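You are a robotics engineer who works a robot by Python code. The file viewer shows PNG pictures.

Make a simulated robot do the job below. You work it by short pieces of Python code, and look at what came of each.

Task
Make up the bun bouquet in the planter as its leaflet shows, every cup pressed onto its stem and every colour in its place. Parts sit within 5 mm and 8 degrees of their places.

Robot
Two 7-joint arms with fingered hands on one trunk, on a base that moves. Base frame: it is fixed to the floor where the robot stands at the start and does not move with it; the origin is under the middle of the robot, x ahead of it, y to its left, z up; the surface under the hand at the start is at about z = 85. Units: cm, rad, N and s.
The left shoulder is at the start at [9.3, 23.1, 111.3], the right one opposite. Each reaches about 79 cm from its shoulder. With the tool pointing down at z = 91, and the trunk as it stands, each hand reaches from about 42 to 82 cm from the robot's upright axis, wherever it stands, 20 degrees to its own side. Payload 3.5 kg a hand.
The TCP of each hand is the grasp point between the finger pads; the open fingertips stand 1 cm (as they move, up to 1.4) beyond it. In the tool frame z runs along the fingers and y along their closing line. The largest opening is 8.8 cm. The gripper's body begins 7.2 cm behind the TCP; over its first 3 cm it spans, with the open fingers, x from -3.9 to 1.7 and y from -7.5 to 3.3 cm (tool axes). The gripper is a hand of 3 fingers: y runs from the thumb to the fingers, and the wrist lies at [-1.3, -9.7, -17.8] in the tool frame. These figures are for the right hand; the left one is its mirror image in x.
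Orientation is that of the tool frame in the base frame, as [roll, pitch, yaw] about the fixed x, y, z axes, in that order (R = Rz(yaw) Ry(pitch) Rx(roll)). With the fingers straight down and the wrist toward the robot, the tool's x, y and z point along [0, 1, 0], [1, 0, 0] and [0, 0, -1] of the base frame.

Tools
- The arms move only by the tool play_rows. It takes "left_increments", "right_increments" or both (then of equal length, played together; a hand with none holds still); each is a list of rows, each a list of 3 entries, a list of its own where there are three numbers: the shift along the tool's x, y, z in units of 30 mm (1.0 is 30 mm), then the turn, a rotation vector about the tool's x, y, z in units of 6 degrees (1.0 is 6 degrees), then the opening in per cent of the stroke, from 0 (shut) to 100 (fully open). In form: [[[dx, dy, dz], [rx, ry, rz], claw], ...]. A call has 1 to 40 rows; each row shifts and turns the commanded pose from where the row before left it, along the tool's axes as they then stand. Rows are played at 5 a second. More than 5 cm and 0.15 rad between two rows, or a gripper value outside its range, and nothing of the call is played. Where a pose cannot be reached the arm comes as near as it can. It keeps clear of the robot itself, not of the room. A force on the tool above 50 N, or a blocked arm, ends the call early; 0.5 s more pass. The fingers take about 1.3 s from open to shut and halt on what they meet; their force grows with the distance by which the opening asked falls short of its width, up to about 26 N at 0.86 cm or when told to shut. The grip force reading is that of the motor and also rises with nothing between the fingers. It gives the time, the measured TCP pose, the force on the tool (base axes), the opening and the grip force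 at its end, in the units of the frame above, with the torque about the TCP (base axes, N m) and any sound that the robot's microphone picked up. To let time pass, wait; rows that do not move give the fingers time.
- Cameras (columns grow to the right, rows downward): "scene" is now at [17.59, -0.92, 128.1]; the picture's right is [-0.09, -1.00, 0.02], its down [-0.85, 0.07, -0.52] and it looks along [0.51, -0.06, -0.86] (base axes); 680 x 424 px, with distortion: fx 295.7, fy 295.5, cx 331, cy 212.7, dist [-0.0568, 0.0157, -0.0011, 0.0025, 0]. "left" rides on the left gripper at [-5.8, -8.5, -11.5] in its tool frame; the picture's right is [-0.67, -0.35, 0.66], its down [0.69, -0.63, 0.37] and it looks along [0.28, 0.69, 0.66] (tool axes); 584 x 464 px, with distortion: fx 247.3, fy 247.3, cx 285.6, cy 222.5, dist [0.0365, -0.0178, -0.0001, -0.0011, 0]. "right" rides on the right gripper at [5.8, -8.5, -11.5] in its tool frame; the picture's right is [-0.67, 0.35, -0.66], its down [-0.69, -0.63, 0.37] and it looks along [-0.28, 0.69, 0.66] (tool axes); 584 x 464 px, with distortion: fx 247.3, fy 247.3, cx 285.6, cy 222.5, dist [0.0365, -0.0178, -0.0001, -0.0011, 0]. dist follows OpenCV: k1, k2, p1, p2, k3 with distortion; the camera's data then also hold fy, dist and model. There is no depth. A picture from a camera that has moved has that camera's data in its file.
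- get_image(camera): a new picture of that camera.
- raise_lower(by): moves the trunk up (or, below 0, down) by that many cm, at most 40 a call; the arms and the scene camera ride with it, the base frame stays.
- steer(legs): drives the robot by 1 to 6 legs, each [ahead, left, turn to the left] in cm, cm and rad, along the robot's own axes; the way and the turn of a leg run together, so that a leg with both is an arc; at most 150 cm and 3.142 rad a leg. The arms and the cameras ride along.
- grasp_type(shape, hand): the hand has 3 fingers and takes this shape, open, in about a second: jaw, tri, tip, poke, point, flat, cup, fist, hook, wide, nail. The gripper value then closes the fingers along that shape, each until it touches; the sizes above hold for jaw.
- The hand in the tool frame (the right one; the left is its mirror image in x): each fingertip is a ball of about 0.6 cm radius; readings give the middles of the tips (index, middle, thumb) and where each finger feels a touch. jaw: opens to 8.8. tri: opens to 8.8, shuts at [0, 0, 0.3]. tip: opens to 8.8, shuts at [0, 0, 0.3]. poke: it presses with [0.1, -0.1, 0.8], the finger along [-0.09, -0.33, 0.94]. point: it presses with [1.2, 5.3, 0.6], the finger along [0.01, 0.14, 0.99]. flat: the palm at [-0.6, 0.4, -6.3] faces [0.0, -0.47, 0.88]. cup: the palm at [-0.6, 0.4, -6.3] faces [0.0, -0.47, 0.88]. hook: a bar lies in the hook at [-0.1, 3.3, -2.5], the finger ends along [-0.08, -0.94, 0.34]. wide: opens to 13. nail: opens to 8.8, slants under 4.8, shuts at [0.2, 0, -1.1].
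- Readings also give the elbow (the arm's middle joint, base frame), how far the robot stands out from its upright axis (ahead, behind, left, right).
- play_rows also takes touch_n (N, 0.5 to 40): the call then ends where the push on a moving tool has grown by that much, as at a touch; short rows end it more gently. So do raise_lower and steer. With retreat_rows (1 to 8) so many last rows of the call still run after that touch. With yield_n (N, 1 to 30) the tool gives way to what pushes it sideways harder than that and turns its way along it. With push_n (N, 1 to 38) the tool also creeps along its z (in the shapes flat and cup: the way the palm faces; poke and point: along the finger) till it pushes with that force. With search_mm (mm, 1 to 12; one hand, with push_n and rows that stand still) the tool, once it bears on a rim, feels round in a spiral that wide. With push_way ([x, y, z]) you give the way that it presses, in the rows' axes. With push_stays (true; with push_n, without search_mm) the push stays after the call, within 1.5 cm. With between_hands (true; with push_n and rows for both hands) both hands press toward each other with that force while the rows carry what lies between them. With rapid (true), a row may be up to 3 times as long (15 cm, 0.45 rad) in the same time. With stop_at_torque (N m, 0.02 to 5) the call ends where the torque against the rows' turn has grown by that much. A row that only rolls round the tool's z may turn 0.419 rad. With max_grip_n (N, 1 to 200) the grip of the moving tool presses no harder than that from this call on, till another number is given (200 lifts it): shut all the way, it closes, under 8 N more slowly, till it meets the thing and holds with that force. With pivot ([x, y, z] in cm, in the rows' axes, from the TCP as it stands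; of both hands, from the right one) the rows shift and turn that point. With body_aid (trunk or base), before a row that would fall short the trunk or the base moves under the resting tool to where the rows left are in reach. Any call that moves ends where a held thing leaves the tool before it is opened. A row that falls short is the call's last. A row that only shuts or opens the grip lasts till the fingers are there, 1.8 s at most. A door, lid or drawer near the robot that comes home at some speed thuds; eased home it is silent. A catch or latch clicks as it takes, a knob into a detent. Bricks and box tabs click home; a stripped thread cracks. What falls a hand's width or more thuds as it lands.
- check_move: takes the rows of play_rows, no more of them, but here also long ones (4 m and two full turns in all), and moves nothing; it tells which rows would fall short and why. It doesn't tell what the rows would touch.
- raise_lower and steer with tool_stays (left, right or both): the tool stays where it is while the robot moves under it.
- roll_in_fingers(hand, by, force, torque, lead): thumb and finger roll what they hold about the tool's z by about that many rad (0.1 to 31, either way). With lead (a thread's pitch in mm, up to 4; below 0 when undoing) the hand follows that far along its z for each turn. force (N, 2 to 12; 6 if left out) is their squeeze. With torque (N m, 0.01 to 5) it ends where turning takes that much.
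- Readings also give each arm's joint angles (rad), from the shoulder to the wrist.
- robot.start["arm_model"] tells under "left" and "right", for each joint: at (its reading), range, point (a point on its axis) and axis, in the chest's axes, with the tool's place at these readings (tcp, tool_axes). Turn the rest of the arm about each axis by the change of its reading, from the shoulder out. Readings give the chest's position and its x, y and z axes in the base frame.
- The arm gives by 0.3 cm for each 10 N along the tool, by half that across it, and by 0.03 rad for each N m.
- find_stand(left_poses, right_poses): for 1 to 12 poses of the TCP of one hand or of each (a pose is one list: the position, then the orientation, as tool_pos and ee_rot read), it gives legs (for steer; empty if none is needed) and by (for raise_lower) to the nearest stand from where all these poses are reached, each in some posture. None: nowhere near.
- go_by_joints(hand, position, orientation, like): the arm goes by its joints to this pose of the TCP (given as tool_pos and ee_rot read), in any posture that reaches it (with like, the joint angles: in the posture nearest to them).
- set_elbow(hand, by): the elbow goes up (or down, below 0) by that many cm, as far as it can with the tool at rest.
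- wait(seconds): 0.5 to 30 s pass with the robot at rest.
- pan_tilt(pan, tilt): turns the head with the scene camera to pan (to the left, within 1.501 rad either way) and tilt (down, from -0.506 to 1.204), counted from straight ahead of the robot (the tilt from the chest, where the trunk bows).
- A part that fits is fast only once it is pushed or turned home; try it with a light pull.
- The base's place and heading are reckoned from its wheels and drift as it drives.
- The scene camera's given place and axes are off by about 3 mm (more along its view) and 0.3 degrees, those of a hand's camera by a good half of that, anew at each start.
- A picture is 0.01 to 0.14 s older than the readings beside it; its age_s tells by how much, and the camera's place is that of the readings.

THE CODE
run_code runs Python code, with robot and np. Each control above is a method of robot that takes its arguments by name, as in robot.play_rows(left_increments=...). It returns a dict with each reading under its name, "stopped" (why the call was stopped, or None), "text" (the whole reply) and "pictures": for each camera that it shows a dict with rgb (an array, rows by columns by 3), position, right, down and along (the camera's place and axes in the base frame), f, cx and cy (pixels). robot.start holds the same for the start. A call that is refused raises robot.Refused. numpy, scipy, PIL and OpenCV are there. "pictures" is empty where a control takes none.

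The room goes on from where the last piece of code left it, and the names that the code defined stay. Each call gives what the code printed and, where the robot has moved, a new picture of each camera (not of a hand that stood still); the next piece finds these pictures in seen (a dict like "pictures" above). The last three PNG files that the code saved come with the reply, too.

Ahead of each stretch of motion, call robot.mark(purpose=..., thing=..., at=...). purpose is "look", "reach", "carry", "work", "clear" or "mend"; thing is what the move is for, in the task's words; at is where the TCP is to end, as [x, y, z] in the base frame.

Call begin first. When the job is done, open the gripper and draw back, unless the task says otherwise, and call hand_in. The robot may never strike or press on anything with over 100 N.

Request:
begin()

```text
The code runs in /workdir/runs/start0.
time: 0.0
left_tool_pos: [46.93, 0.6, 111.96]
left_ee_rot: [-3.139, -0.002, 1.572]
left_force: [-0.3, -0.2, -0.6]
left_wrist_torque: [0.0, -0.02, -0.01]
left_opening: 8.77
left_finger_force: 0.1
left_shape: jaw
left_fingertips: [[-0.56, 4.9, 0.26], [0.93, 5.0, 0.27], [0.01, -4.98, 0.12]]
left_joint angles: [2.161, 0.819, -1.197, 1.878, 2.142, -2.056, 2.22]
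left_elbow: [35.15, 30.23, 125.49]
right_tool_pos: [36.19, -42.88, 108.36]
right_ee_rot: [-3.14, 0.0, 1.57]
right_force: [0.1, -1.1, -0.4]
right_wrist_torque: [0.0, 0.0, 0.0]
right_opening: 8.77
right_finger_force: 0.1
right_shape: jaw
right_fingertips: [[0.64, 4.91, 0.2], [-0.97, 5.06, 0.34], [0.01, -5.02, 0.13]]
right_joint angles: [-0.557, 1.527, 1.346, 2.149, 2.222, -1.775, 1.007]
right_elbow: [3.47, -53.81, 112.14]
trunk travel left (down, up): [-17.5, 28.0]
robot x, y, heading: [-0.08, -0.25, -0.006]
stands out: [53.3, 23.0, 35.7, 60.8]
chest position: [3.46, -0.14, 109.59]
chest axes: [[0.9782, 0.0003, -0.2076], [0.0, 1.0, 0.0015], [0.2076, -0.0014, 0.9782]]
head pan, tilt: [-0.093, 0.82]
at 0 s; pictures: scene, right, left
```

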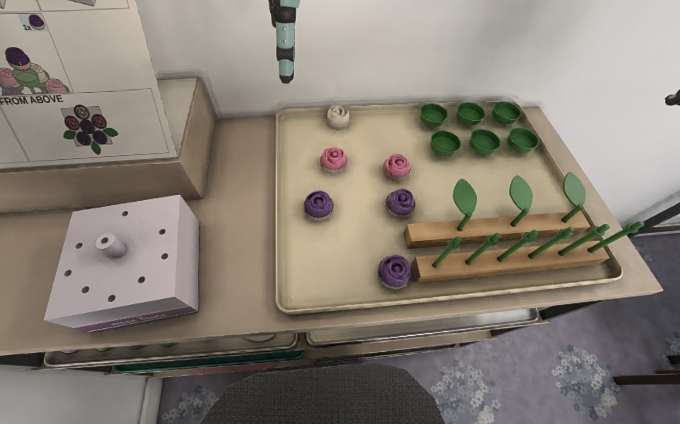

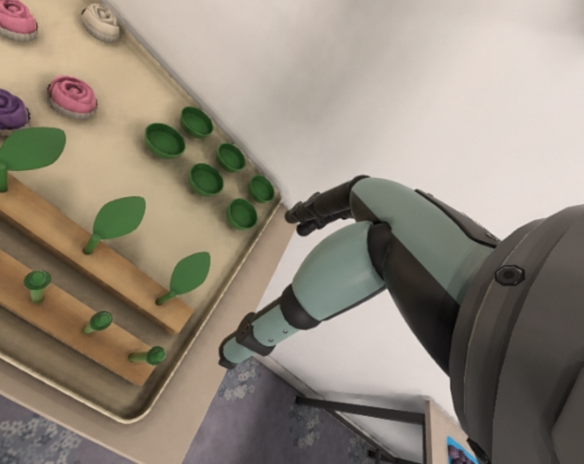

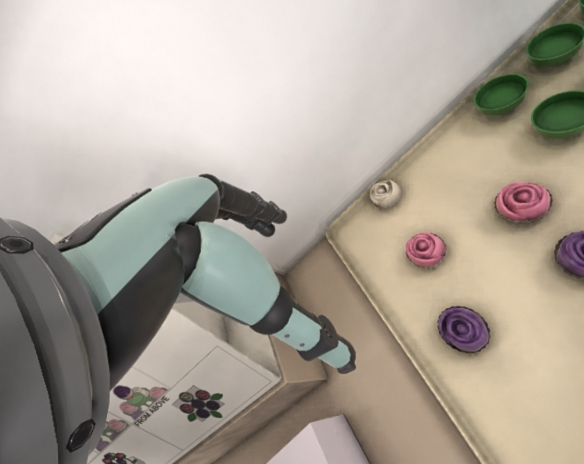

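```python
from PIL import Image
import cv2, json
print(robot.start.keys())
print({k:(v if k!='rgb' else v.shape) for k,v in robot.start['pictures']['scene'].items()})
print(robot.start['arm_model'])
def save(p,name,box=None,s=1):
    im=p['rgb'] if isinstance(p,dict) else p
    if box: im=im[box[1]:box[3],box[0]:box[2]]
    im=cv2.resize(im,None,fx=s,fy=s,interpolation=cv2.INTER_CUBIC)
    Image.fromarray(im).save(name)
P0=robot.start['pictures']
robot.mark(purpose='look',thing='leaflet',at=robot.start['left_tool_pos'])
r=robot.pan_tilt(pan=0.65,tilt=0.45)
print(r['text'])
S1=robot.get_image(camera='scene')
print(S1.keys())
```

```text
dict_keys(['stopped', 'text', 'time', 'left_tool_pos', 'left_ee_rot', 'left_force', 'left_wrist_torque', 'left_opening', 'left_finger_force', 'left_shape', 'left_fingertips', 'left_joint angles', 'left_elbow', 'right_tool_pos', 'right_ee_rot', 'right_force', 'right_wrist_torque', 'right_opening', 'right_finger_force', 'right_shape', 'right_fingertips', 'right_joint angles', 'right_elbow', 'trunk travel left (down, up)', 'robot x, y, heading', 'stands out', 'chest position', 'chest axes', 'head pan, tilt', 'pictures', 'arm_model'])
{'position': array([ 17.59,  -0.92, 128.1 ]), 'right': array([-0.0906, -0.9957,  0.0178]), 'down': array([-0.8536,  0.0685, -0.5163]), 'along': array([ 0.5129, -0.062 , -0.8562]), 'f': 295.7, 'cx': 331.0, 'cy': 212.7, 'fy': 295.5, 'dist': array([-0.0568,  0.0157, -0.0011,  0.0025,  0.    ]), 'model': 'radial', 'age_s': 0.072, 'rgb': (424, 680, 3)}
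{'left': {'at': [2.16037, 0.81786, -1.19782, 1.87728, 2.14134, -2.05513, 2.21954], 'range': [[-1.15192, 2.96706], [-0.40143, 2.56563], [-2.56563, 2.56563], [0.03491, 2.51327], [-2.86234, 2.86234], [-2.86234, 2.86234], [-3.00197, 3.00197]], 'point': [[3.69, 17.46, 0.05], [5.34, 23.29, 3.01], [11.85, 26.28, 8.51], [27.55, 30.54, 22.21], [29.27, 21.54, 25.06], [28.37, 2.22, 26.99], [32.53, 2.21, 23.38]], 'axis': [[0.0005, -0.9558, -0.2941], [-0.5583, -0.2443, 0.7929], [-0.7206, -0.3308, -0.6093], [0.6697, -0.1046, -0.7352], [0.0463, 0.994, -0.0993], [-0.8302, 0.5224, -0.1945], [-0.7553, 0.001, 0.6554]], 'slides': [False, False, False, False, False, False, False], 'tcp': [41.56, 0.93, 11.62], 'tool_axes': [[-0.0005, 1.0, -0.0021], [0.978, 0.0009, 0.2088], [0.2088, -0.002, -0.978]]}, 'right': {'at': [-0.55606, 1.52786, 1.34652, 2.14763, 2.22128, -1.77448, 1.00653], 'range': [[-1.15192, 2.96706], [-0.40143, 2.56563], [-2.56563, 2.56563], [0.03491, 2.51327], [-2.86234, 2.86234], [-2.86234, 2.86234], [-3.00197, 3.00197]], 'point': [[3.68, -17.14, 0.1], [2.62, -23.79, 0.39], [1.02, -32.68, 0.45], [-0.79, -53.76, 2.7], [5.87, -52.31, 9.44], [18.7, -43.77, 21.3], [22.85, -43.78, 17.7]], 'axis': [[-0.0011, -0.9549, 0.2969], [-0.8507, 0.157, 0.5017], [-0.1778, -0.9841, 0.0064], [-0.7193, 0.1344, 0.6816], [0.6598, 0.439, 0.6098], [0.857, -0.463, 0.2263], [0.7557, -0.0017, -0.655]], 'slides': [False, False, False, False, False, False, False], 'tcp': [31.89, -42.55, 5.94], 'tool_axes': [[0.0005, 1.0, -0.0021], [0.9779, 0.0, 0.2093], [0.2093, -0.0022, -0.9778]]}}
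time: 1.5
left_tool_pos: [46.9, 0.59, 111.96]
left_ee_rot: [-3.139, -0.002, 1.57]
left_force: [-0.1, 0.4, -0.1]
left_wrist_torque: [0.02, 0.02, 0.02]
left_opening: 8.77
left_finger_force: 0.0
left_shape: jaw
left_fingertips: [[-0.56, 4.9, 0.26], [0.93, 5.0, 0.27], [0.01, -4.98, 0.12]]
left_joint angles: [2.162, 0.817, -1.199, 1.876, 2.143, -2.056, 2.22]
left_elbow: [34.95, 30.47, 125.85]
right_tool_pos: [36.23, -42.89, 108.37]
right_ee_rot: [-3.14, -0.002, 1.57]
right_force: [0.6, 0.3, 0.3]
right_wrist_torque: [-0.02, -0.01, 0.02]
right_opening: 8.77
right_finger_force: 0.1
right_shape: jaw
right_fingertips: [[0.64, 4.91, 0.2], [-0.97, 5.06, 0.34], [0.01, -5.02, 0.13]]
right_joint angles: [-0.557, 1.529, 1.346, 2.145, 2.222, -1.775, 1.005]
right_elbow: [3.47, -53.81, 112.14]
trunk travel left (down, up): [-17.5, 28.0]
robot x, y, heading: [-0.08, -0.25, -0.006]
stands out: [53.2, 23.0, 35.7, 60.8]
chest position: [3.46, -0.14, 109.59]
chest axes: [[0.9782, 0.0003, -0.2076], [0.0, 1.0, 0.0014], [0.2076, -0.0014, 0.9782]]
head pan, tilt: [0.648, 0.452]
dict_keys(['stopped', 'text', 'taken', 'pictures'])
at 1 s; pictures: scene
```

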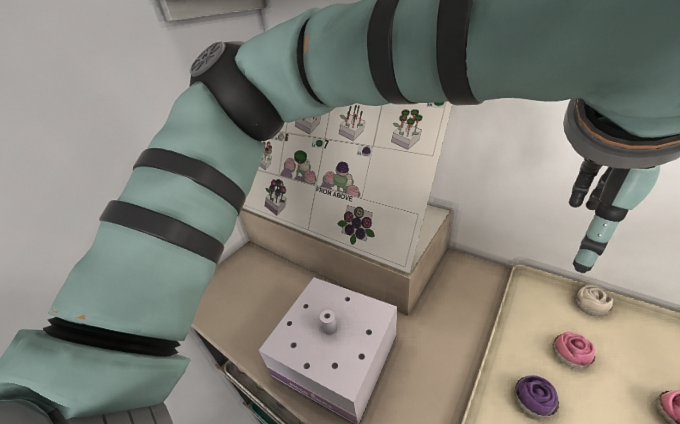

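```python
save(S1['pictures']['scene'],'a.png',(230,90,460,290),5)
save(P0['scene'],'b.png',(260,80,660,330),4)
save(P0['scene'],'c.png',(0,0,240,340),4)
```

```text
at 1 s; pictures: a.png, b.png, c.png
```

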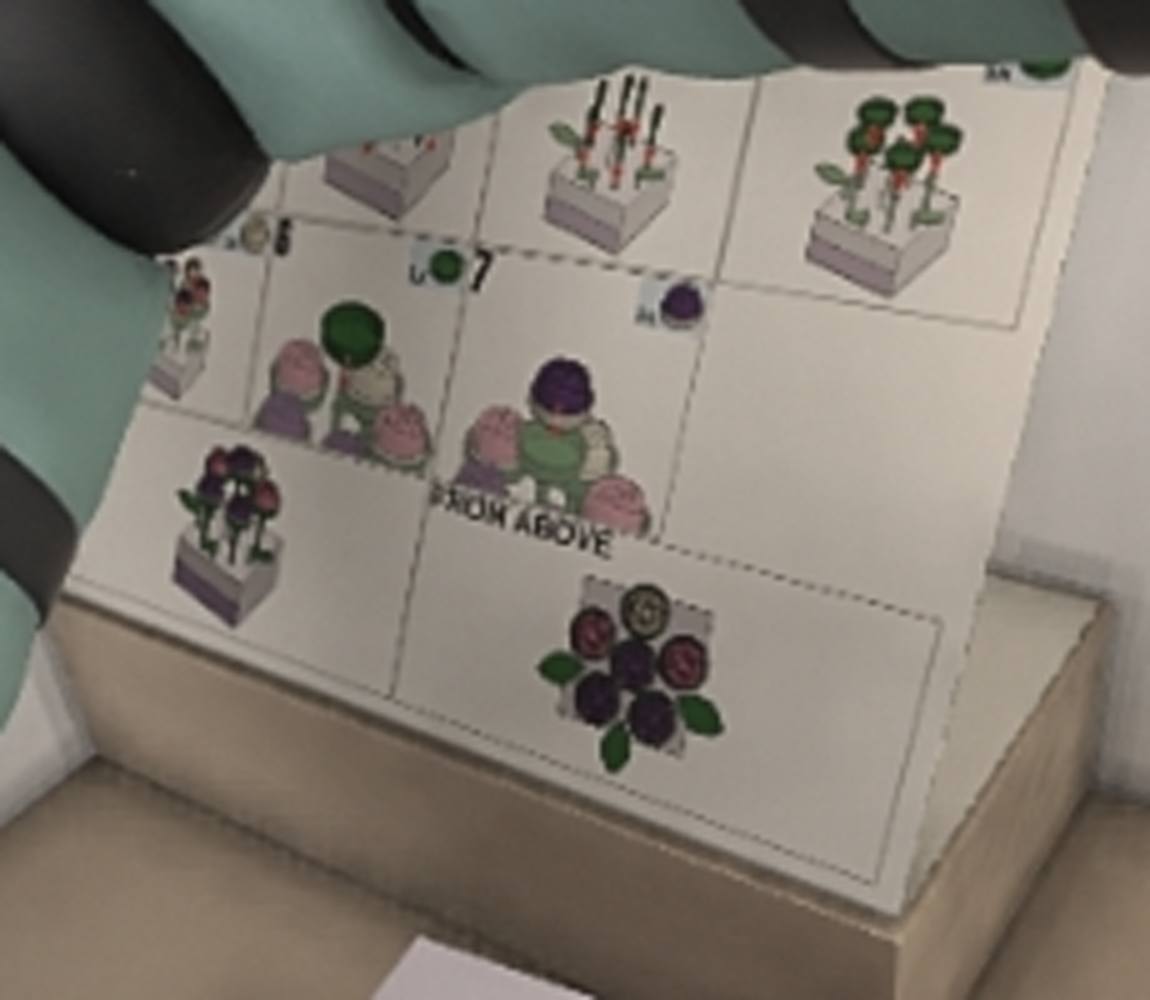

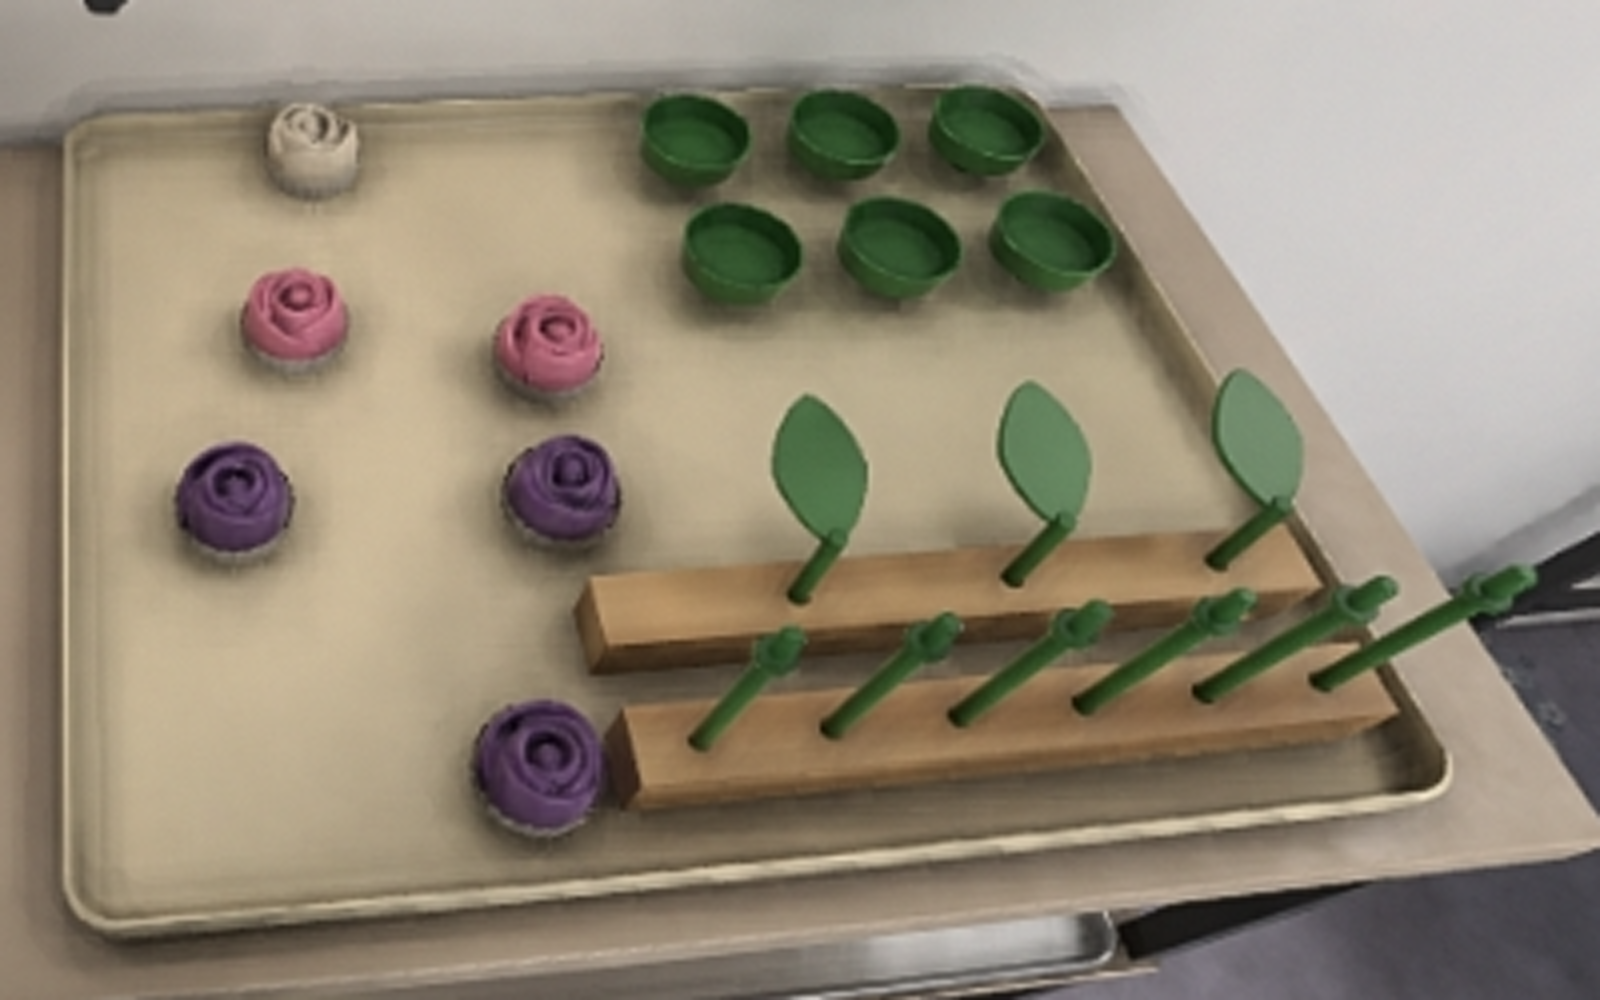

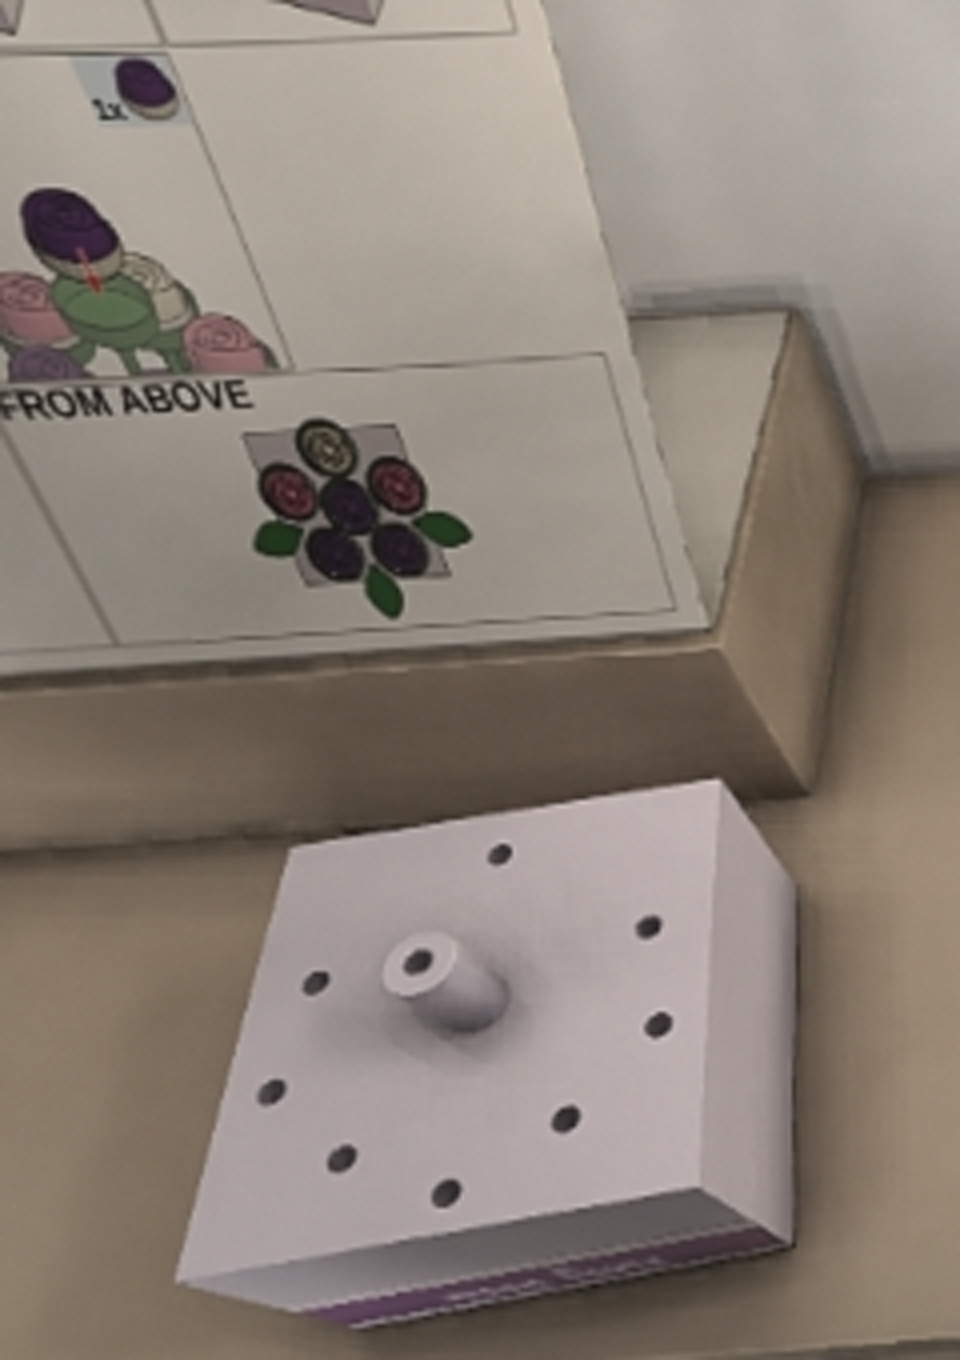

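```python
from scipy.spatial.transform import Rotation as Rot
np.set_printoptions(precision=2,suppress=True,linewidth=160)
def KD(p): return np.array([[p['f'],0,p['cx']],[0,p.get('fy',p['f']),p['cy']],[0,0,1.]]),np.array(p['dist'],float)
def Rc(p):
    M=np.stack([p['right'],p['down'],p['along']],1).astype(float)
    u,s,v=np.linalg.svd(M); return u@v
def ray(p,u,v):
    K,D=KD(p)
    x=cv2.undistortPointsIter(np.array([[[u,v]]],float),K,D,None,None,(3,50,1e-9))[0,0]
    d=Rc(p)@np.array([x[0],x[1],1.]); return np.array(p['position'],float),d/np.linalg.norm(d)
def onz(p,u,v,z):
    o,d=ray(p,u,v); return o+d*(z-o[2])/d[2]
def proj(p,X):
    K,D=KD(p); X=np.atleast_2d(np.array(X,float))
    Xc=(X-np.array(p['position']))@Rc(p)
    return cv2.projectPoints(Xc,np.zeros(3),np.zeros(3),K,D)[0][:,0].squeeze()
def tri(*obs):
    A=np.zeros((3,3));b=np.zeros(3)
    rs=[ray(*o) for o in obs]
    for o,d in rs:
        M=np.eye(3)-np.outer(d,d);A+=M;b+=M@o
    X=np.linalg.solve(A,b)
    return X,[round(float(np.linalg.norm(np.cross(X-o,d))),2) for o,d in rs]
s0=P0['scene'];r0=P0['right'];l0=P0['left'];s1=S1['pictures']['scene']
print('table front',onz(s0,0,353,85),onz(s0,660,291,85),'back',onz(s0,220,120,85),onz(s0,538,106,85))
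print('planter bottom',onz(s0,199,222,85),onz(s0,199,311,85),onz(s0,88,332,85))
print('cups',tri((s0,433.7,114),(r0,196,121)),tri((s0,523,140),(r0,242,212)),tri((s0,445.5,143),(r0,165,139)))
print('bun',tri((s0,338,111),(l0,384,190)),tri((s0,334,154),(l0,425,245)),tri((s0,319,201),(l0,463,327)))
print('leaf base',tri((s0,564,220),(r0,160,301)),tri((s0,513,224),(r0,88,250)))
print('leaf top',tri((s0,580,206),(r0,172,295)),tri((s0,525,210),(r0,97,238)))
print('stem base',tri((s0,590,250),(r0,132,358)))
print('stem top',tri((s0,641,224),(r0,160,353)),tri((s0,607,227),(r0,104,318)))
print('leaflet',tri((s0,178,157),(s1,410,272)))
print(s1['position'])
save(r0,'a.png',(0,80,300,420),4)
save(l0,'b.png',(330,0,584,400),4)
```

```text
table front [24.74 43.01 85.  ] [ 25.06 -53.63  85.  ] back [68.1  17.34 85.  ] [ 68.04 -53.85  85.  ]
planter bottom [43.35 18.22 85.  ] [28.54 16.31 85.  ] [26.66 31.72 85.  ]
cups (array([ 63.47, -26.84,  87.65]), [0.09, 0.09]) (array([ 55.52, -42.77,  87.63]), [0.13, 0.13]) (array([ 55.49, -26.9 ,  87.66]), [0.02, 0.02])
bun (array([62.58, -7.41, 90.23]), [0.4, 0.4]) (array([52.48, -5.68, 89.46]), [0.38, 0.38]) (array([43.31, -2.31, 88.9 ]), [0.26, 0.26])
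leaf base (array([ 37.21, -41.71,  87.73]), [0.07, 0.07]) (array([ 37.13, -32.58,  87.9 ]), [0.09, 0.09])
leaf top (array([ 37.38, -41.7 ,  91.54]), [0.2, 0.2]) (array([ 37.5 , -32.69,  91.4 ]), [0.17, 0.17])
stem base (array([ 31.58, -43.18,  87.83]), [0.16, 0.16])
stem top (array([ 31.59, -43.07,  96.46]), [0.03, 0.03]) (array([ 31.54, -38.13,  96.49]), [0.0, 0.0])
leaflet (array([48.35, 18.19, 95.59]), [0.03, 0.03])
[ 17.66   5.36 131.36]
at 1 s; pictures: a.png, b.png
```

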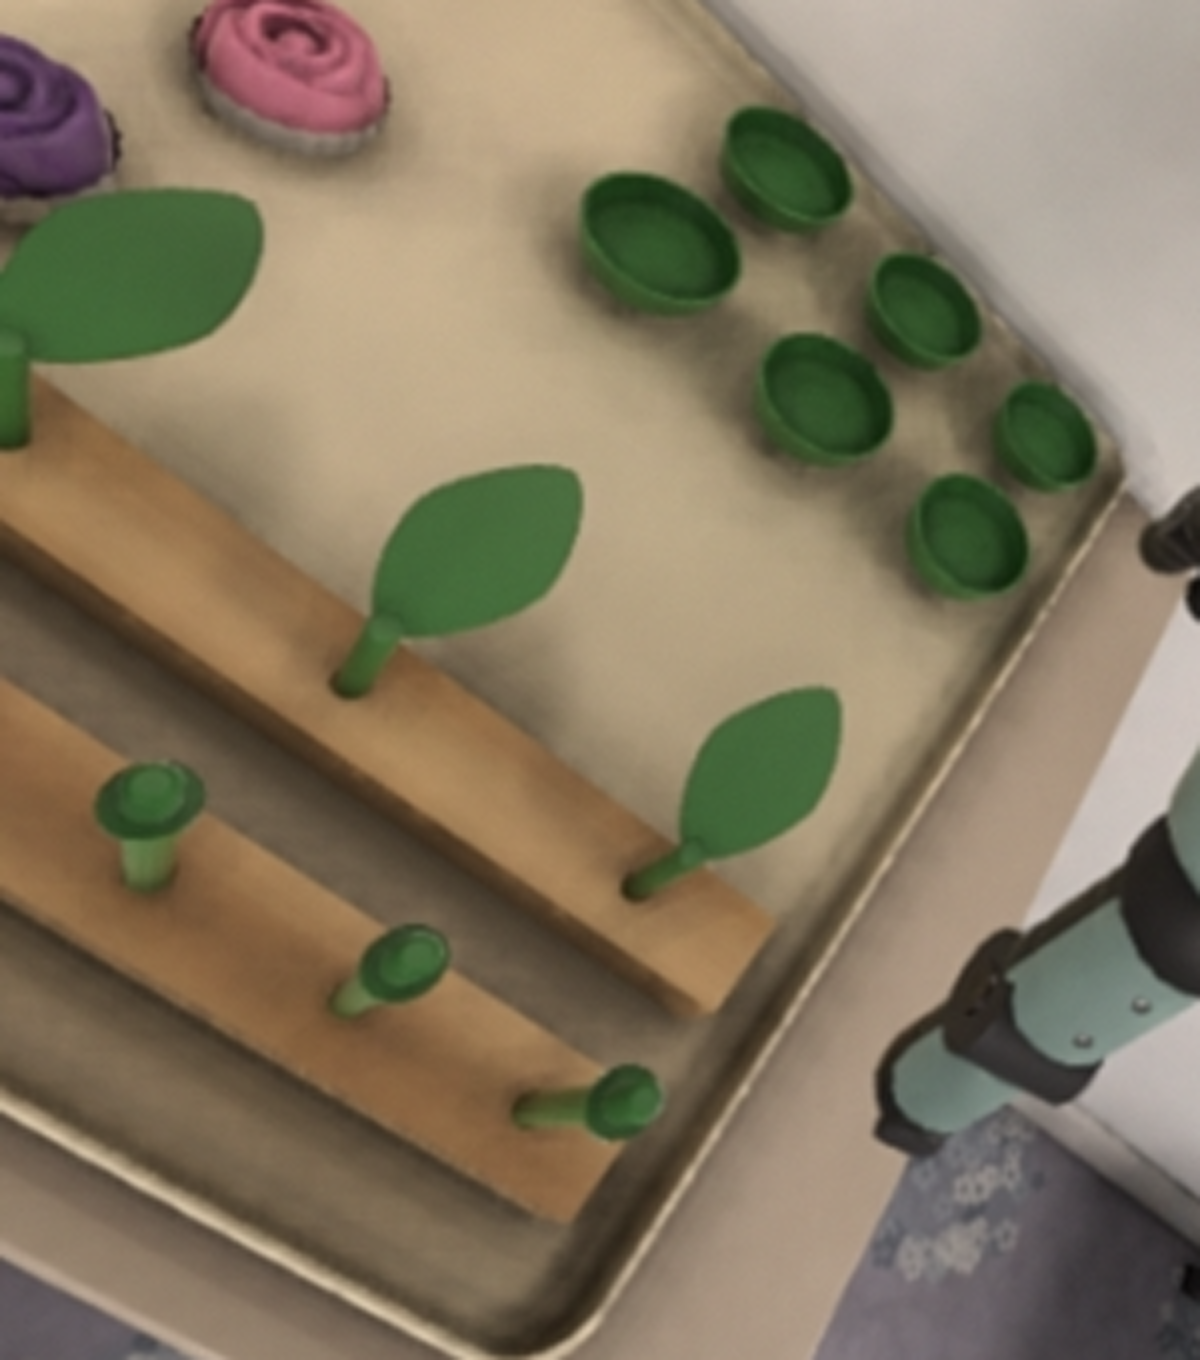

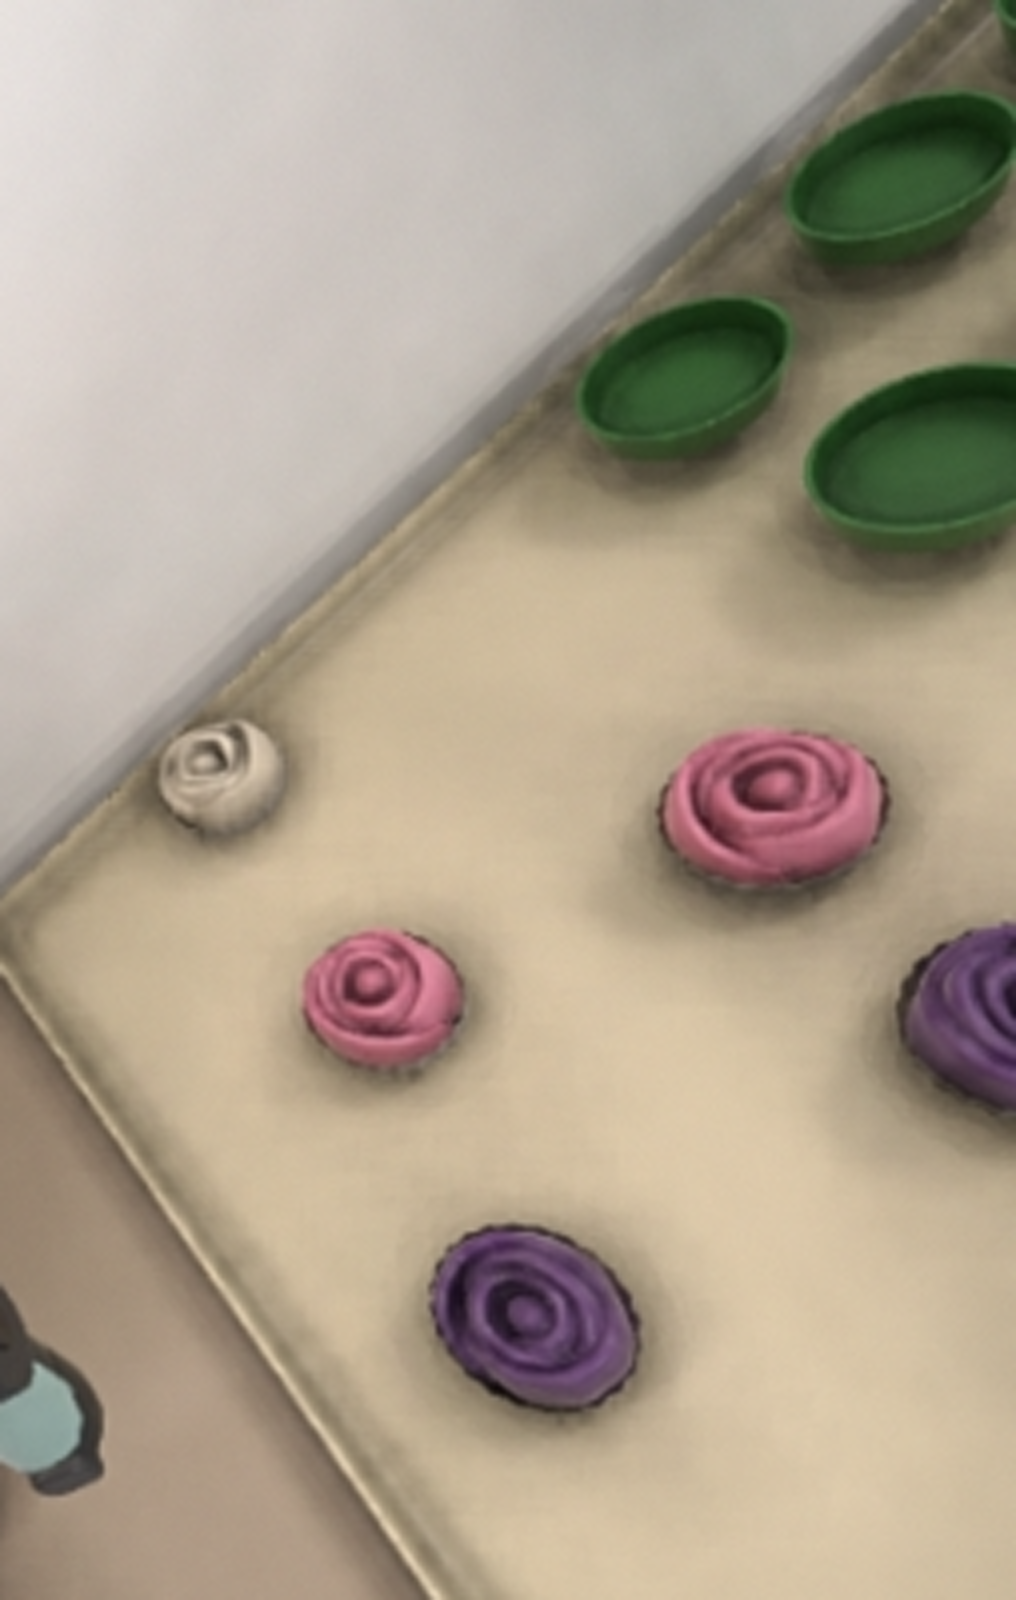

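```python
print('tbl',onz(s1,247,241,85),onz(s1,192,272,85),onz(s1,192,326,85),onz(s1,408,318,85),onz(s1,447,250,85))
print('riser top',onz(s1,243,209,95),onz(s1,410,276,95),onz(s1,452,210,95))
print('leaflet pts',tri((s0,151,88),(s1,418,214)),tri((s0,41,11),(s1,373,146)),tri((s0,128,8),(s1,433,155)),tri((s0,169,152),(s1,405,266)))
for nm,a,b in [('pl',(180,195),(397,310)),('pl',(72,212),(314,278)),('pl',(175,297),(355,402)),('pl',(44,320),(260,351))]:
    print(nm,tri((s0,*a),(s1,*b)))
AM=robot.start['arm_model']
def fk(side,q,full=False):
    m=AM[side]; R=np.eye(3); t=np.zeros(3); pts=[];axs=[]
    for i in range(7):
        a=np.array(m['axis'][i]);a=a/np.linalg.norm(a); p=np.array(m['point'][i])
        pts.append(R@p+t);axs.append(R@a)
        Ri=Rot.from_rotvec(a*(q[i]-m['at'][i])).as_matrix()
        t=R@(p-Ri@p)+t; R=R@Ri
    P=R@np.array(m['tcp'])+t; T=R@np.array(m['tool_axes']).T
    return (P,T,np.array(pts),np.array(axs)) if full else (P,T)
def chest(r): return np.array(r['chest position']),np.array(r['chest axes']).T
cp,cR=chest(robot.start)
for s in ('left','right'):
    P,T,pts,axs=fk(s,AM[s]['at'],True); print(cp+cR@P); print(cp+pts@cR.T)
save(s1,'a.png',(0,0,400,424),3)
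```

```text
tbl [47.06 61.47 85.  ] [32.7  64.82 85.  ] [24.32 51.35 85.  ] [47.36 17.73 85.  ] [67.15 17.82 85.  ]
riser top [48.06 59.58 95.  ] [48.11 18.05 95.  ] [68.04 18.15 95.  ]
leaflet pts (array([ 52.26,  18.88, 104.27]), [0.12, 0.12]) (array([ 56.16,  28.41, 112.1 ]), [0.13, 0.13]) (array([ 56.41,  18.78, 111.99]), [0.03, 0.03]) (array([48.08, 18.9 , 96.91]), [0.05, 0.05])
pl (array([41.25, 16.74, 95.52]), [0.2, 0.2])
pl (array([39.93, 30.99, 95.35]), [0.09, 0.09])
pl (array([27.97, 15.48, 94.5 ]), [0.05, 0.05])
pl (array([26.  , 29.07, 95.48]), [0.04, 0.04])
[ 46.53   0.79 112.33]
[[  7.08  17.32 108.9 ]
 [  9.31  23.15 111.46]
 [ 16.82  26.13 115.49]
 [ 35.02  30.38 125.64]
 [ 37.29  21.37 128.06]
 [ 36.81   2.05 130.11]
 [ 40.13   2.05 125.71]]
[ 35.89 -42.69 108.72]
[[  7.08 -17.28 108.9 ]
 [  6.1  -23.93 109.39]
 [  4.55 -32.82 109.77]
 [  3.25 -53.9  112.31]
 [ 11.16 -52.46 117.53]
 [ 26.17 -43.93 126.48]
 [ 29.49 -43.94 122.09]]
at 1 s; pictures: a.png
```

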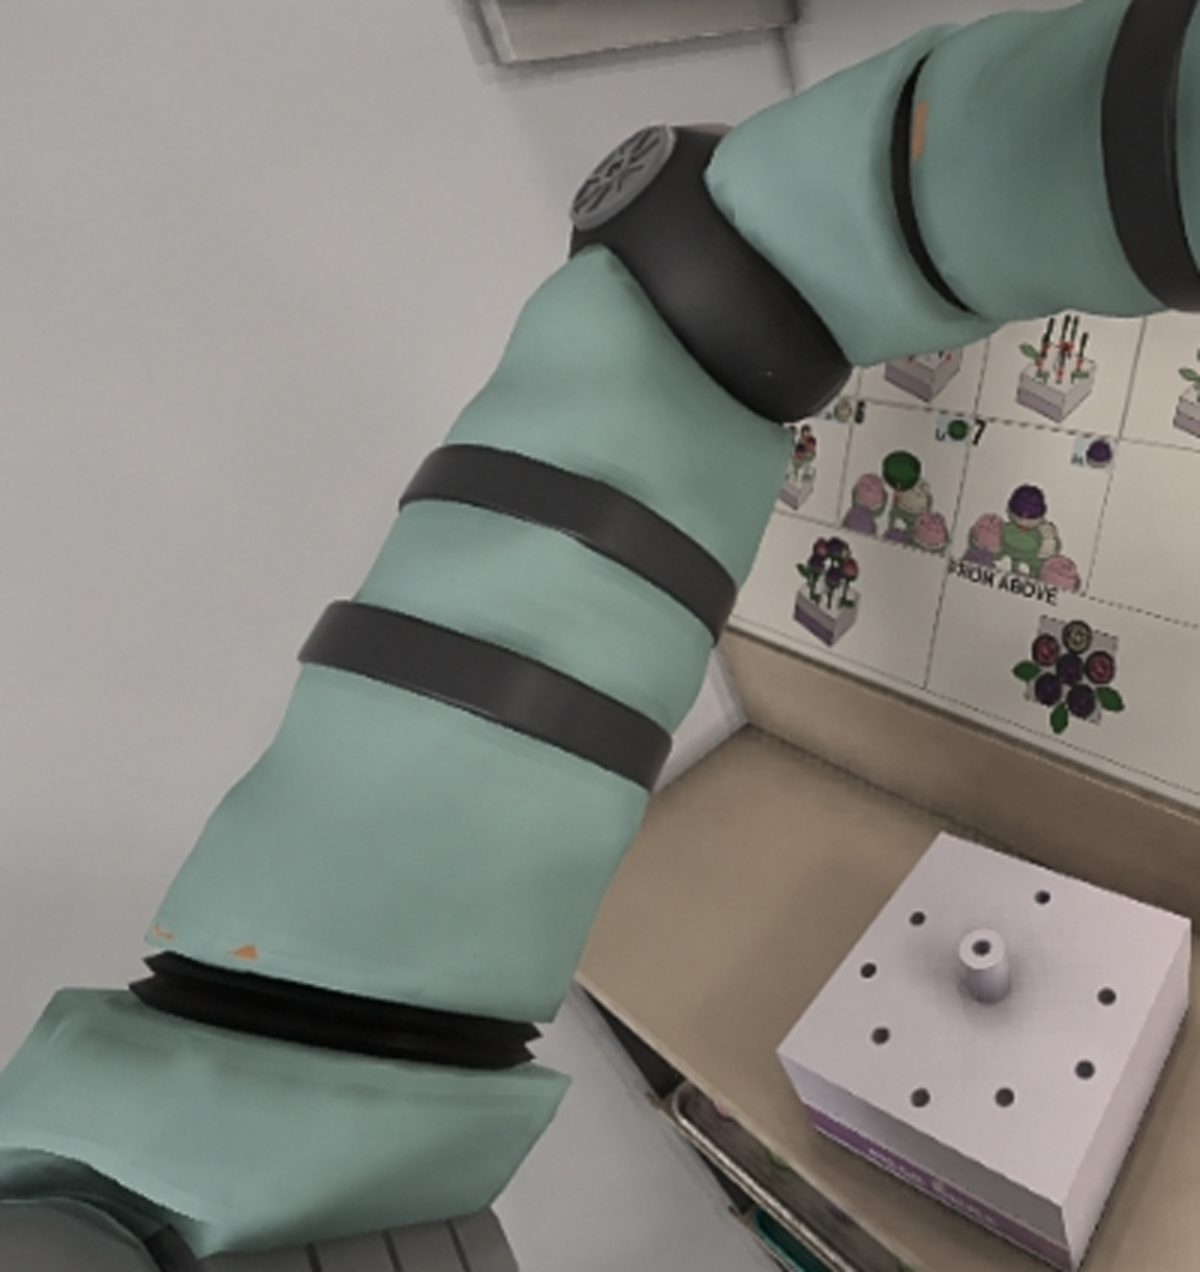

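```python
def Rpsi(psi):  # tool z down, tool y along heading psi (deg)
    return Rot.from_euler('xyz',[np.pi,0,np.pi/2+np.radians(psi)]).as_matrix()
def rpy(R): return Rot.from_matrix(R).as_euler('xyz').tolist()
def pose(p,psi): return list(map(float,p))+rpy(Rpsi(psi))
import time
sets={'A':[pose((31.5,-18,95),0),pose((31.5,-43,95),0),pose((63.5,-43,87),0),pose((63.5,-27,87),0),pose((62.6,-7.4,88),0),pose((32,-12,88),0),
 pose((34,23,115),45),pose((40,23,105),10),pose((36,29,105),60),pose((29,27,105),-25),pose((28,20,105),35),pose((35,17,105),85)],
 'B':[pose((37.3,-23.5,91),90),pose((37.3,-23.5,91),-90),pose((37.3,-41.7,91),90),pose((37.3,-41.7,91),-90),pose((28,23,99),90),pose((33,29,99),15),pose((31,17,99),-25)]}
for k,v in sets.items():
    t=time.time()
    try: print(k,robot.find_stand(right_poses=v)['text'],time.time()-t)
    except Exception as e: print(k,e)
```

```text
A legs: None
by: None 0.20282196998596191
B legs: [[-7.5, 7.5, 0.0], [0.0, 0.0, 0.262]]
by: 0.0 0.22982192039489746
at 1 s; pictures: scene
```

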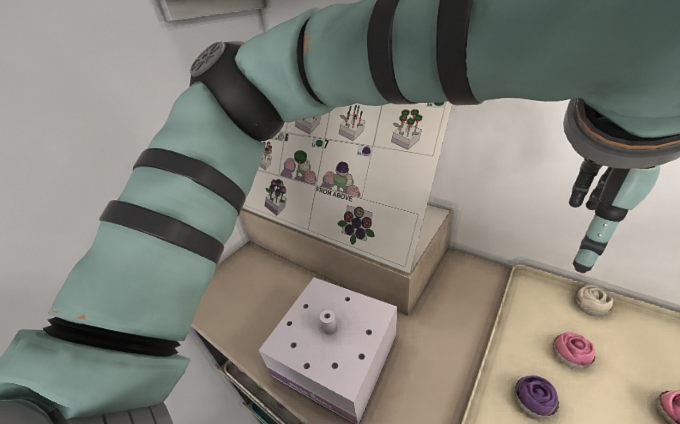

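```python
import os;print(os.cpu_count())
def rodr(a,t):
    K=np.array([[0,-a[2],a[1]],[a[2],0,-a[0]],[-a[1],a[0],0]]);return np.eye(3)+np.sin(t)*K+(1-np.cos(t))*K@K
MD={}
for s in AM:
    m=AM[s];ax=np.array(m['axis']);ax/=np.linalg.norm(ax,axis=1)[:,None]
    T=np.array(m['tool_axes']).T;u,_,v=np.linalg.svd(T)
    MD[s]=dict(ax=ax,pt=np.array(m['point']),at=np.array(m['at']),tcp=np.array(m['tcp']),T=u@v,lo=np.array(m['range'])[:,0],hi=np.array(m['range'])[:,1])
def bfk(side,Q):
    m=MD[side];Q=np.atleast_2d(Q);N=len(Q)
    R=np.tile(np.eye(3),(N,1,1));t=np.zeros((N,3));pts=np.zeros((N,7,3));axs=np.zeros((N,7,3))
    for i in range(7):
        a=m['ax'][i];p=m['pt'][i]
        pts[:,i]=R@p+t;axs[:,i]=R@a
        K=np.array([[0,-a[2],a[1]],[a[2],0,-a[0]],[-a[1],a[0],0]]);th=Q[:,i]-m['at'][i]
        Ri=np.eye(3)+np.sin(th)[:,None,None]*K+(1-np.cos(th))[:,None,None]*(K@K)
        t=np.einsum('nij,nj->ni',R,p-Ri@p)+t;R=R@Ri
    return R@m['tcp']+t,R@m['T'],pts,axs
def bik(side,P,T,Q0,it=60,marg=0.05):
    m=MD[side];Q=np.array(np.atleast_2d(Q0),float)
    for k in range(it):
        p,R,pts,axs=bfk(side,Q)
        ep=P-p;er=Rot.from_matrix(T@np.transpose(R,(0,2,1))).as_rotvec()*20
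        e=np.concatenate([ep,er],1)
        J=np.concatenate([np.cross(axs,p[:,None]-pts),axs*20],2).transpose(0,2,1)
        g=np.einsum('nij,ni->nj',J,e)
        blk=((Q<=m['lo']+marg+1e-6)&(g<0))|((Q>=m['hi']-marg-1e-6)&(g>0))
        J=J*(~blk)[:,None,:]
        dq=np.einsum('nji,nj->ni',J,np.linalg.solve(J@J.transpose(0,2,1)+(4 if k<it*0.6 else 0.3)*np.eye(6),e[...,None])[...,0])
        dq*=np.minimum(1,0.4/(np.abs(dq).max(1)+1e-9))[:,None]
        Q=np.clip(Q+dq,m['lo']+marg,m['hi']-marg)
    p,R,pts,axs=bfk(side,Q)
    err=np.linalg.norm(P-p,axis=1)+20*np.linalg.norm(Rot.from_matrix(T@np.transpose(R,(0,2,1))).as_rotvec(),axis=1)
    return Q,err,pts
def stand_chest(x,y,h,dz=0):
    Rz=Rot.from_euler('z',h).as_matrix()
    return Rz@np.array([3.5,0.1,109.6+dz])+np.array([x,y,0]),Rz@cR
def selfclear(pts):  # chest frame; crude torso and head
    segs=[pts[:,3]*(1-a)+pts[:,5]*a for a in np.linspace(0,1,6)]+[pts[:,6],pts[:,2]*0.5+pts[:,3]*0.5]
    S=np.stack(segs,1)
    c=np.array([2.,0,0]);zz=np.clip(S[...,2],-40,0);yy=np.clip(S[...,1],-7,7)
    d1=np.sqrt((S[...,0]-2)**2+(S[...,1]-yy)**2+(S[...,2]-zz)**2)-11-5
    d2=np.linalg.norm(S-np.array([3,0,22.]),axis=2)-11-5
    return np.minimum(d1,d2).min(1)
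rng=np.random.default_rng(0)
def yawmap(side,p,C,psis,ns=24):
    cp_,cR_=C;m=MD[side]
    P=np.tile(cR_.T@(np.array(p)-cp_),(len(psis)*ns,1));T=np.repeat(np.array([cR_.T@Rpsi(a) for a in psis]),ns,0)
    Q0=rng.uniform(m['lo'],m['hi'],(len(P),7));Q0[::2]=m['at']+rng.normal(0,0.6,(len(Q0[::2]),7))
    Q,err,pts=bik(side,P,T,Q0,50)
    ok=(err<0.2)&(selfclear(pts)>0)
    a=(ok&(Q[:,5]<0)).reshape(len(psis),ns).any(1);b=(ok&(Q[:,5]>0)).reshape(len(psis),ns).any(1)
    return ''.join('#' if x and y else '-' if x else '+' if y else '.' for x,y in zip(a,b))
psis=list(range(-180,180,15))
pts_={'stem1':(31.5,-18,95),'stem6':(31.5,-43,95),'leaf1':(37.3,-23.5,91),'leaf3':(37.3,-41.7,91),'cupFR':(63.5,-43,87),'cupFL':(63.5,-27,87),'bunW':(62.6,-7.4,88),'bunN':(32,-12,88),
'ctr':(34,23,114),'far':(40,23,106),'left':(36,29,106),'near':(28,23,99),'right':(35,17,106)}
t=time.time()
for st in [(0,0,0,0),(-7.5,7.5,0.26,0),(-5,10,0.3,10),(-5,0,0.5,10)]:
    print(st);print(' '*7,''.join('0' if a==0 else '|' if a%90==0 else ' ' for a in psis))
    for k,p in pts_.items(): print(k.ljust(7),yawmap('right',p,stand_chest(*st),psis))
print(time.time()-t)
```

```text
2
(0, 0, 0, 0)
        |     |     0     |     
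stem1   +++++#+..........-####++
stem6   ######-.....############
leaf1   #.#####-.......#######++
leaf3   ###################+##+#
cupFR   ....#############.......
cupFL   ....###############.....
bunW    ......##########-###....
bunN    ####+-#++........#######
ctr     ...........-#+#-######-.
far     .........+-###-########.
left    ...........-#+####--##..
near    ##.......-+--#-#####-###
right   #+#.....+.-#+-##########
(-7.5, 7.5, 0.26, 0)
        |     |     0     |     
stem1   #++####........-#####++#
stem6   ###########-#####+##++##
leaf1   ##########-##########+##
leaf3   +##################+#++#
cupFR   ......########..........
cupFL   .....############.......
bunW    .....###############....
bunN    ####-###........########
ctr     ##....+#++-##-#-#-####++
far     #+...++++###############
left    #......-+.-#-#-#########
near    #++-.#+++.+####.-#######
right   +##++#+.+##-#-##########
(-5, 10, 0.3, 10)
        |     |     0     |     
stem1   ######..........########
stem6   ####################++##
leaf1   #########---############
leaf3   ########################
cupFR   ......-######...........
cupFL   ....#############.......
bunW    ....################....
bunN    ######.........-########
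ctr     +###-#+.+###-#+-#-###-##
far     ++++-++..-#-############
left    #+.++-.++##--###########
near    #-.++.+-#-#.##.#########
right   #+++-+++#+-#############
(-5, 0, 0.5, 10)
        |     |     0     |     
stem1   ###-.-............-#####
stem6   #######---##############
leaf1   #######+.......#########
leaf3   ########################
cupFR   ....############........
cupFL   ..##################....
bunW    ...###################+.
bunN    #######...........######
ctr     -#-#+#+..+-##-#-###-####
far     #+##+++++#########-#-###
left    #++....+++--############
near    ###+.+++#+-#############
right   ##+++++++#---##-########
12.447409868240356
at 1 s; pictures: none, as the robot has not moved
```

```python
o,d=ray(s1,263,17);print('wall corner',o+d*(68.2-o[0])/d[0]); 
o,d=ray(s1,165,20);print('frame corner on y=70',o+d*(70-o[1])/d[1])
def best(side,p,psi,C,ns=40,R=None):
    cp_,cR_=C;m=MD[side]
    P=np.tile(cR_.T@(np.array(p)-cp_),(ns,1));T=np.tile(cR_.T@(Rpsi(psi) if R is None else R),(ns,1,1))
    Q0=m['at']+rng.normal(0,0.8,(ns,7));Q0[:,5]=-np.abs(Q0[:,5]);Q0=np.clip(Q0,m['lo'],m['hi'])
    Q,err,pts=bik(side,P,T,Q0,50)
    mg=np.minimum(Q-m['lo'],m['hi']-Q).min(1);sc=selfclear(pts)
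    el=cp_+pts[:,3]@cR_.T
    score=np.where((err<0.2)&(Q[:,5]<-0.2)&(Q[:,4]>-0.5)&(el[:,2]>103),np.minimum(mg,sc/15),-9)
    i=score.argmax();return score[i],Q[i],el[i]
tasks=[('stem1',(31.5,-18,95),[30,60,90]),('stem6',(31.5,-43,95),[0,30,60]),('leaf1+',(37.3,-23.5,91),[90]),('leaf2-',(37.3,-32.6,91),[-90]),('leaf3-',(37.3,-41.7,91),[-90]),
('cupFR',(63.5,-43,87),[-45]),('cupFL',(63.5,-27,87),[-45,45]),('bunW',(62.6,-7.4,88),[0,30]),('bunN',(32,-12,88),[30,60,90]),
('ctr',(34,23,116),[30,60]),('far',(40,23,108),[-7,15]),('left',(36,29,108),[65]),('nl',(29,27,108),[-25,120]),('nr',(28,20,108),[30]),('right',(35,17,108),[80,100]),
('lf',(28,24,99),[83]),('ll',(33,29,99),[11]),('lr',(31,18,99),[-25])]
t=time.time()
print(' '*22,' '.join(k[0].rjust(6) for k in tasks))
for st in [(-7.5,7.5,0.26,0),(-7.5,7.5,0.26,10),(-7.5,7.5,0.26,20),(-10,5,0.26,10),(-7,10,0.1,10),(-10,0,0.35,10),(-12,0,0.5,10),(-7,5,0,10),(-5,15,0,10)]:
    C=stand_chest(*st)
    print(str(st).ljust(22),' '.join(('%.2f'%max(best('right',p,a,C)[0] for a in A)).rjust(6) for k,p,A in tasks))
print(time.time()-t)
```

```text
wall corner [ 68.2   60.9  131.56]
frame corner on y=70 [ 51.53  70.   133.82]
                        stem1  stem6 leaf1+ leaf2- leaf3-  cupFR  cupFL   bunW   bunN    ctr    far   left     nl     nr  right     lf     ll     lr
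(-7.5, 7.5, 0.26, 0)     0.29   0.38   0.28   0.08   0.20   0.94   0.79  -9.00   0.25   0.74   0.75   0.84   0.56   0.14   0.57   0.42   0.40   0.11
(-7.5, 7.5, 0.26, 10)    0.34   0.69   0.56   0.05   0.20   0.78   1.18   1.18   0.32   0.54   0.65   0.74   0.78   0.23   0.54   0.41   0.41   0.07
(-7.5, 7.5, 0.26, 20)    0.45   0.81   0.81   0.28   0.65  -9.00   0.89   1.14   0.54   0.46   0.66   0.74   0.77   0.24   0.55   0.51   0.52  -0.07
(-10, 5, 0.26, 10)       0.37   0.65   0.61   0.05   0.13   0.63   1.04   1.17   0.37   0.69   0.72   0.90   0.71   0.37   0.70   0.56   0.56   0.05
(-7, 10, 0.1, 10)        0.41   0.79   0.54   0.06   0.31   0.31   0.97   1.12   0.41   0.61   0.71   0.80   0.70   0.28   0.64   0.47   0.52   0.05
(-10, 0, 0.35, 10)       0.28   0.54   0.57   0.05  -9.00   0.93   1.14   1.24   0.29   0.77   0.70   0.89   0.69   0.47   0.73   0.64   0.57   0.10
(-12, 0, 0.5, 10)        0.27   0.53   0.59   0.05   0.05   0.91   1.16   1.20   0.29   0.66   0.74   0.87   0.81   0.36   0.64   0.53   0.48  -9.00
(-7, 5, 0, 10)           0.39   0.63   0.64  -9.00   0.09   0.38   0.84   0.93   0.44   0.76   0.63   0.57   0.38   0.46   0.81   0.71   0.34   0.06
(-5, 15, 0, 10)          0.47   0.80   0.44   0.10   0.53  -9.00   0.88   1.17   0.48   0.50   0.59   0.68   0.68   0.16   0.57   0.37   0.35  -0.04
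11.19418716430664
at 1 s; pictures: none, as the robot has not moved
```

```python
robot.mark(purpose='reach',thing='stand between tray and planter',at=[36.2,-42.9,120.4])
r=robot.raise_lower(by=12)
print(r['text'])
```

```text
time: 3.6
left_tool_pos: [46.97, 0.56, 123.85]
left_ee_rot: [-3.139, -0.002, 1.572]
left_force: [-0.1, -0.2, 0.3]
left_wrist_torque: [0.01, -0.01, -0.01]
left_opening: 8.77
left_finger_force: 0.1
left_shape: jaw
left_fingertips: [[-0.56, 4.9, 0.26], [0.93, 5.0, 0.27], [0.01, -4.98, 0.12]]
left_joint angles: [2.199, 0.794, -1.511, 1.749, 2.047, -1.655, 1.944]
left_elbow: [28.86, 29.5, 142.27]
right_tool_pos: [36.32, -42.84, 120.19]
right_ee_rot: [-3.138, 0.0, 1.57]
right_force: [0.4, -0.1, -0.4]
right_wrist_torque: [0.01, 0.0, -0.02]
right_opening: 8.78
right_finger_force: 0.1
right_shape: jaw
right_fingertips: [[0.64, 4.91, 0.2], [-0.97, 5.06, 0.34], [0.01, -5.02, 0.13]]
right_joint angles: [-0.431, 1.646, 0.99, 2.058, 2.122, -1.658, 0.962]
right_elbow: [2.24, -54.25, 126.37]
trunk travel left (down, up): [-29.5, 16.0]
robot x, y, heading: [-0.08, -0.25, -0.006]
stands out: [53.3, 23.0, 35.1, 60.8]
chest position: [-0.66, -0.22, 121.93]
chest axes: [[0.9975, 0.0001, -0.071], [0.0, 1.0, 0.0015], [0.071, -0.0015, 0.9975]]
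head pan, tilt: [0.648, 0.452]
at 4 s; pictures: scene, right, left
```

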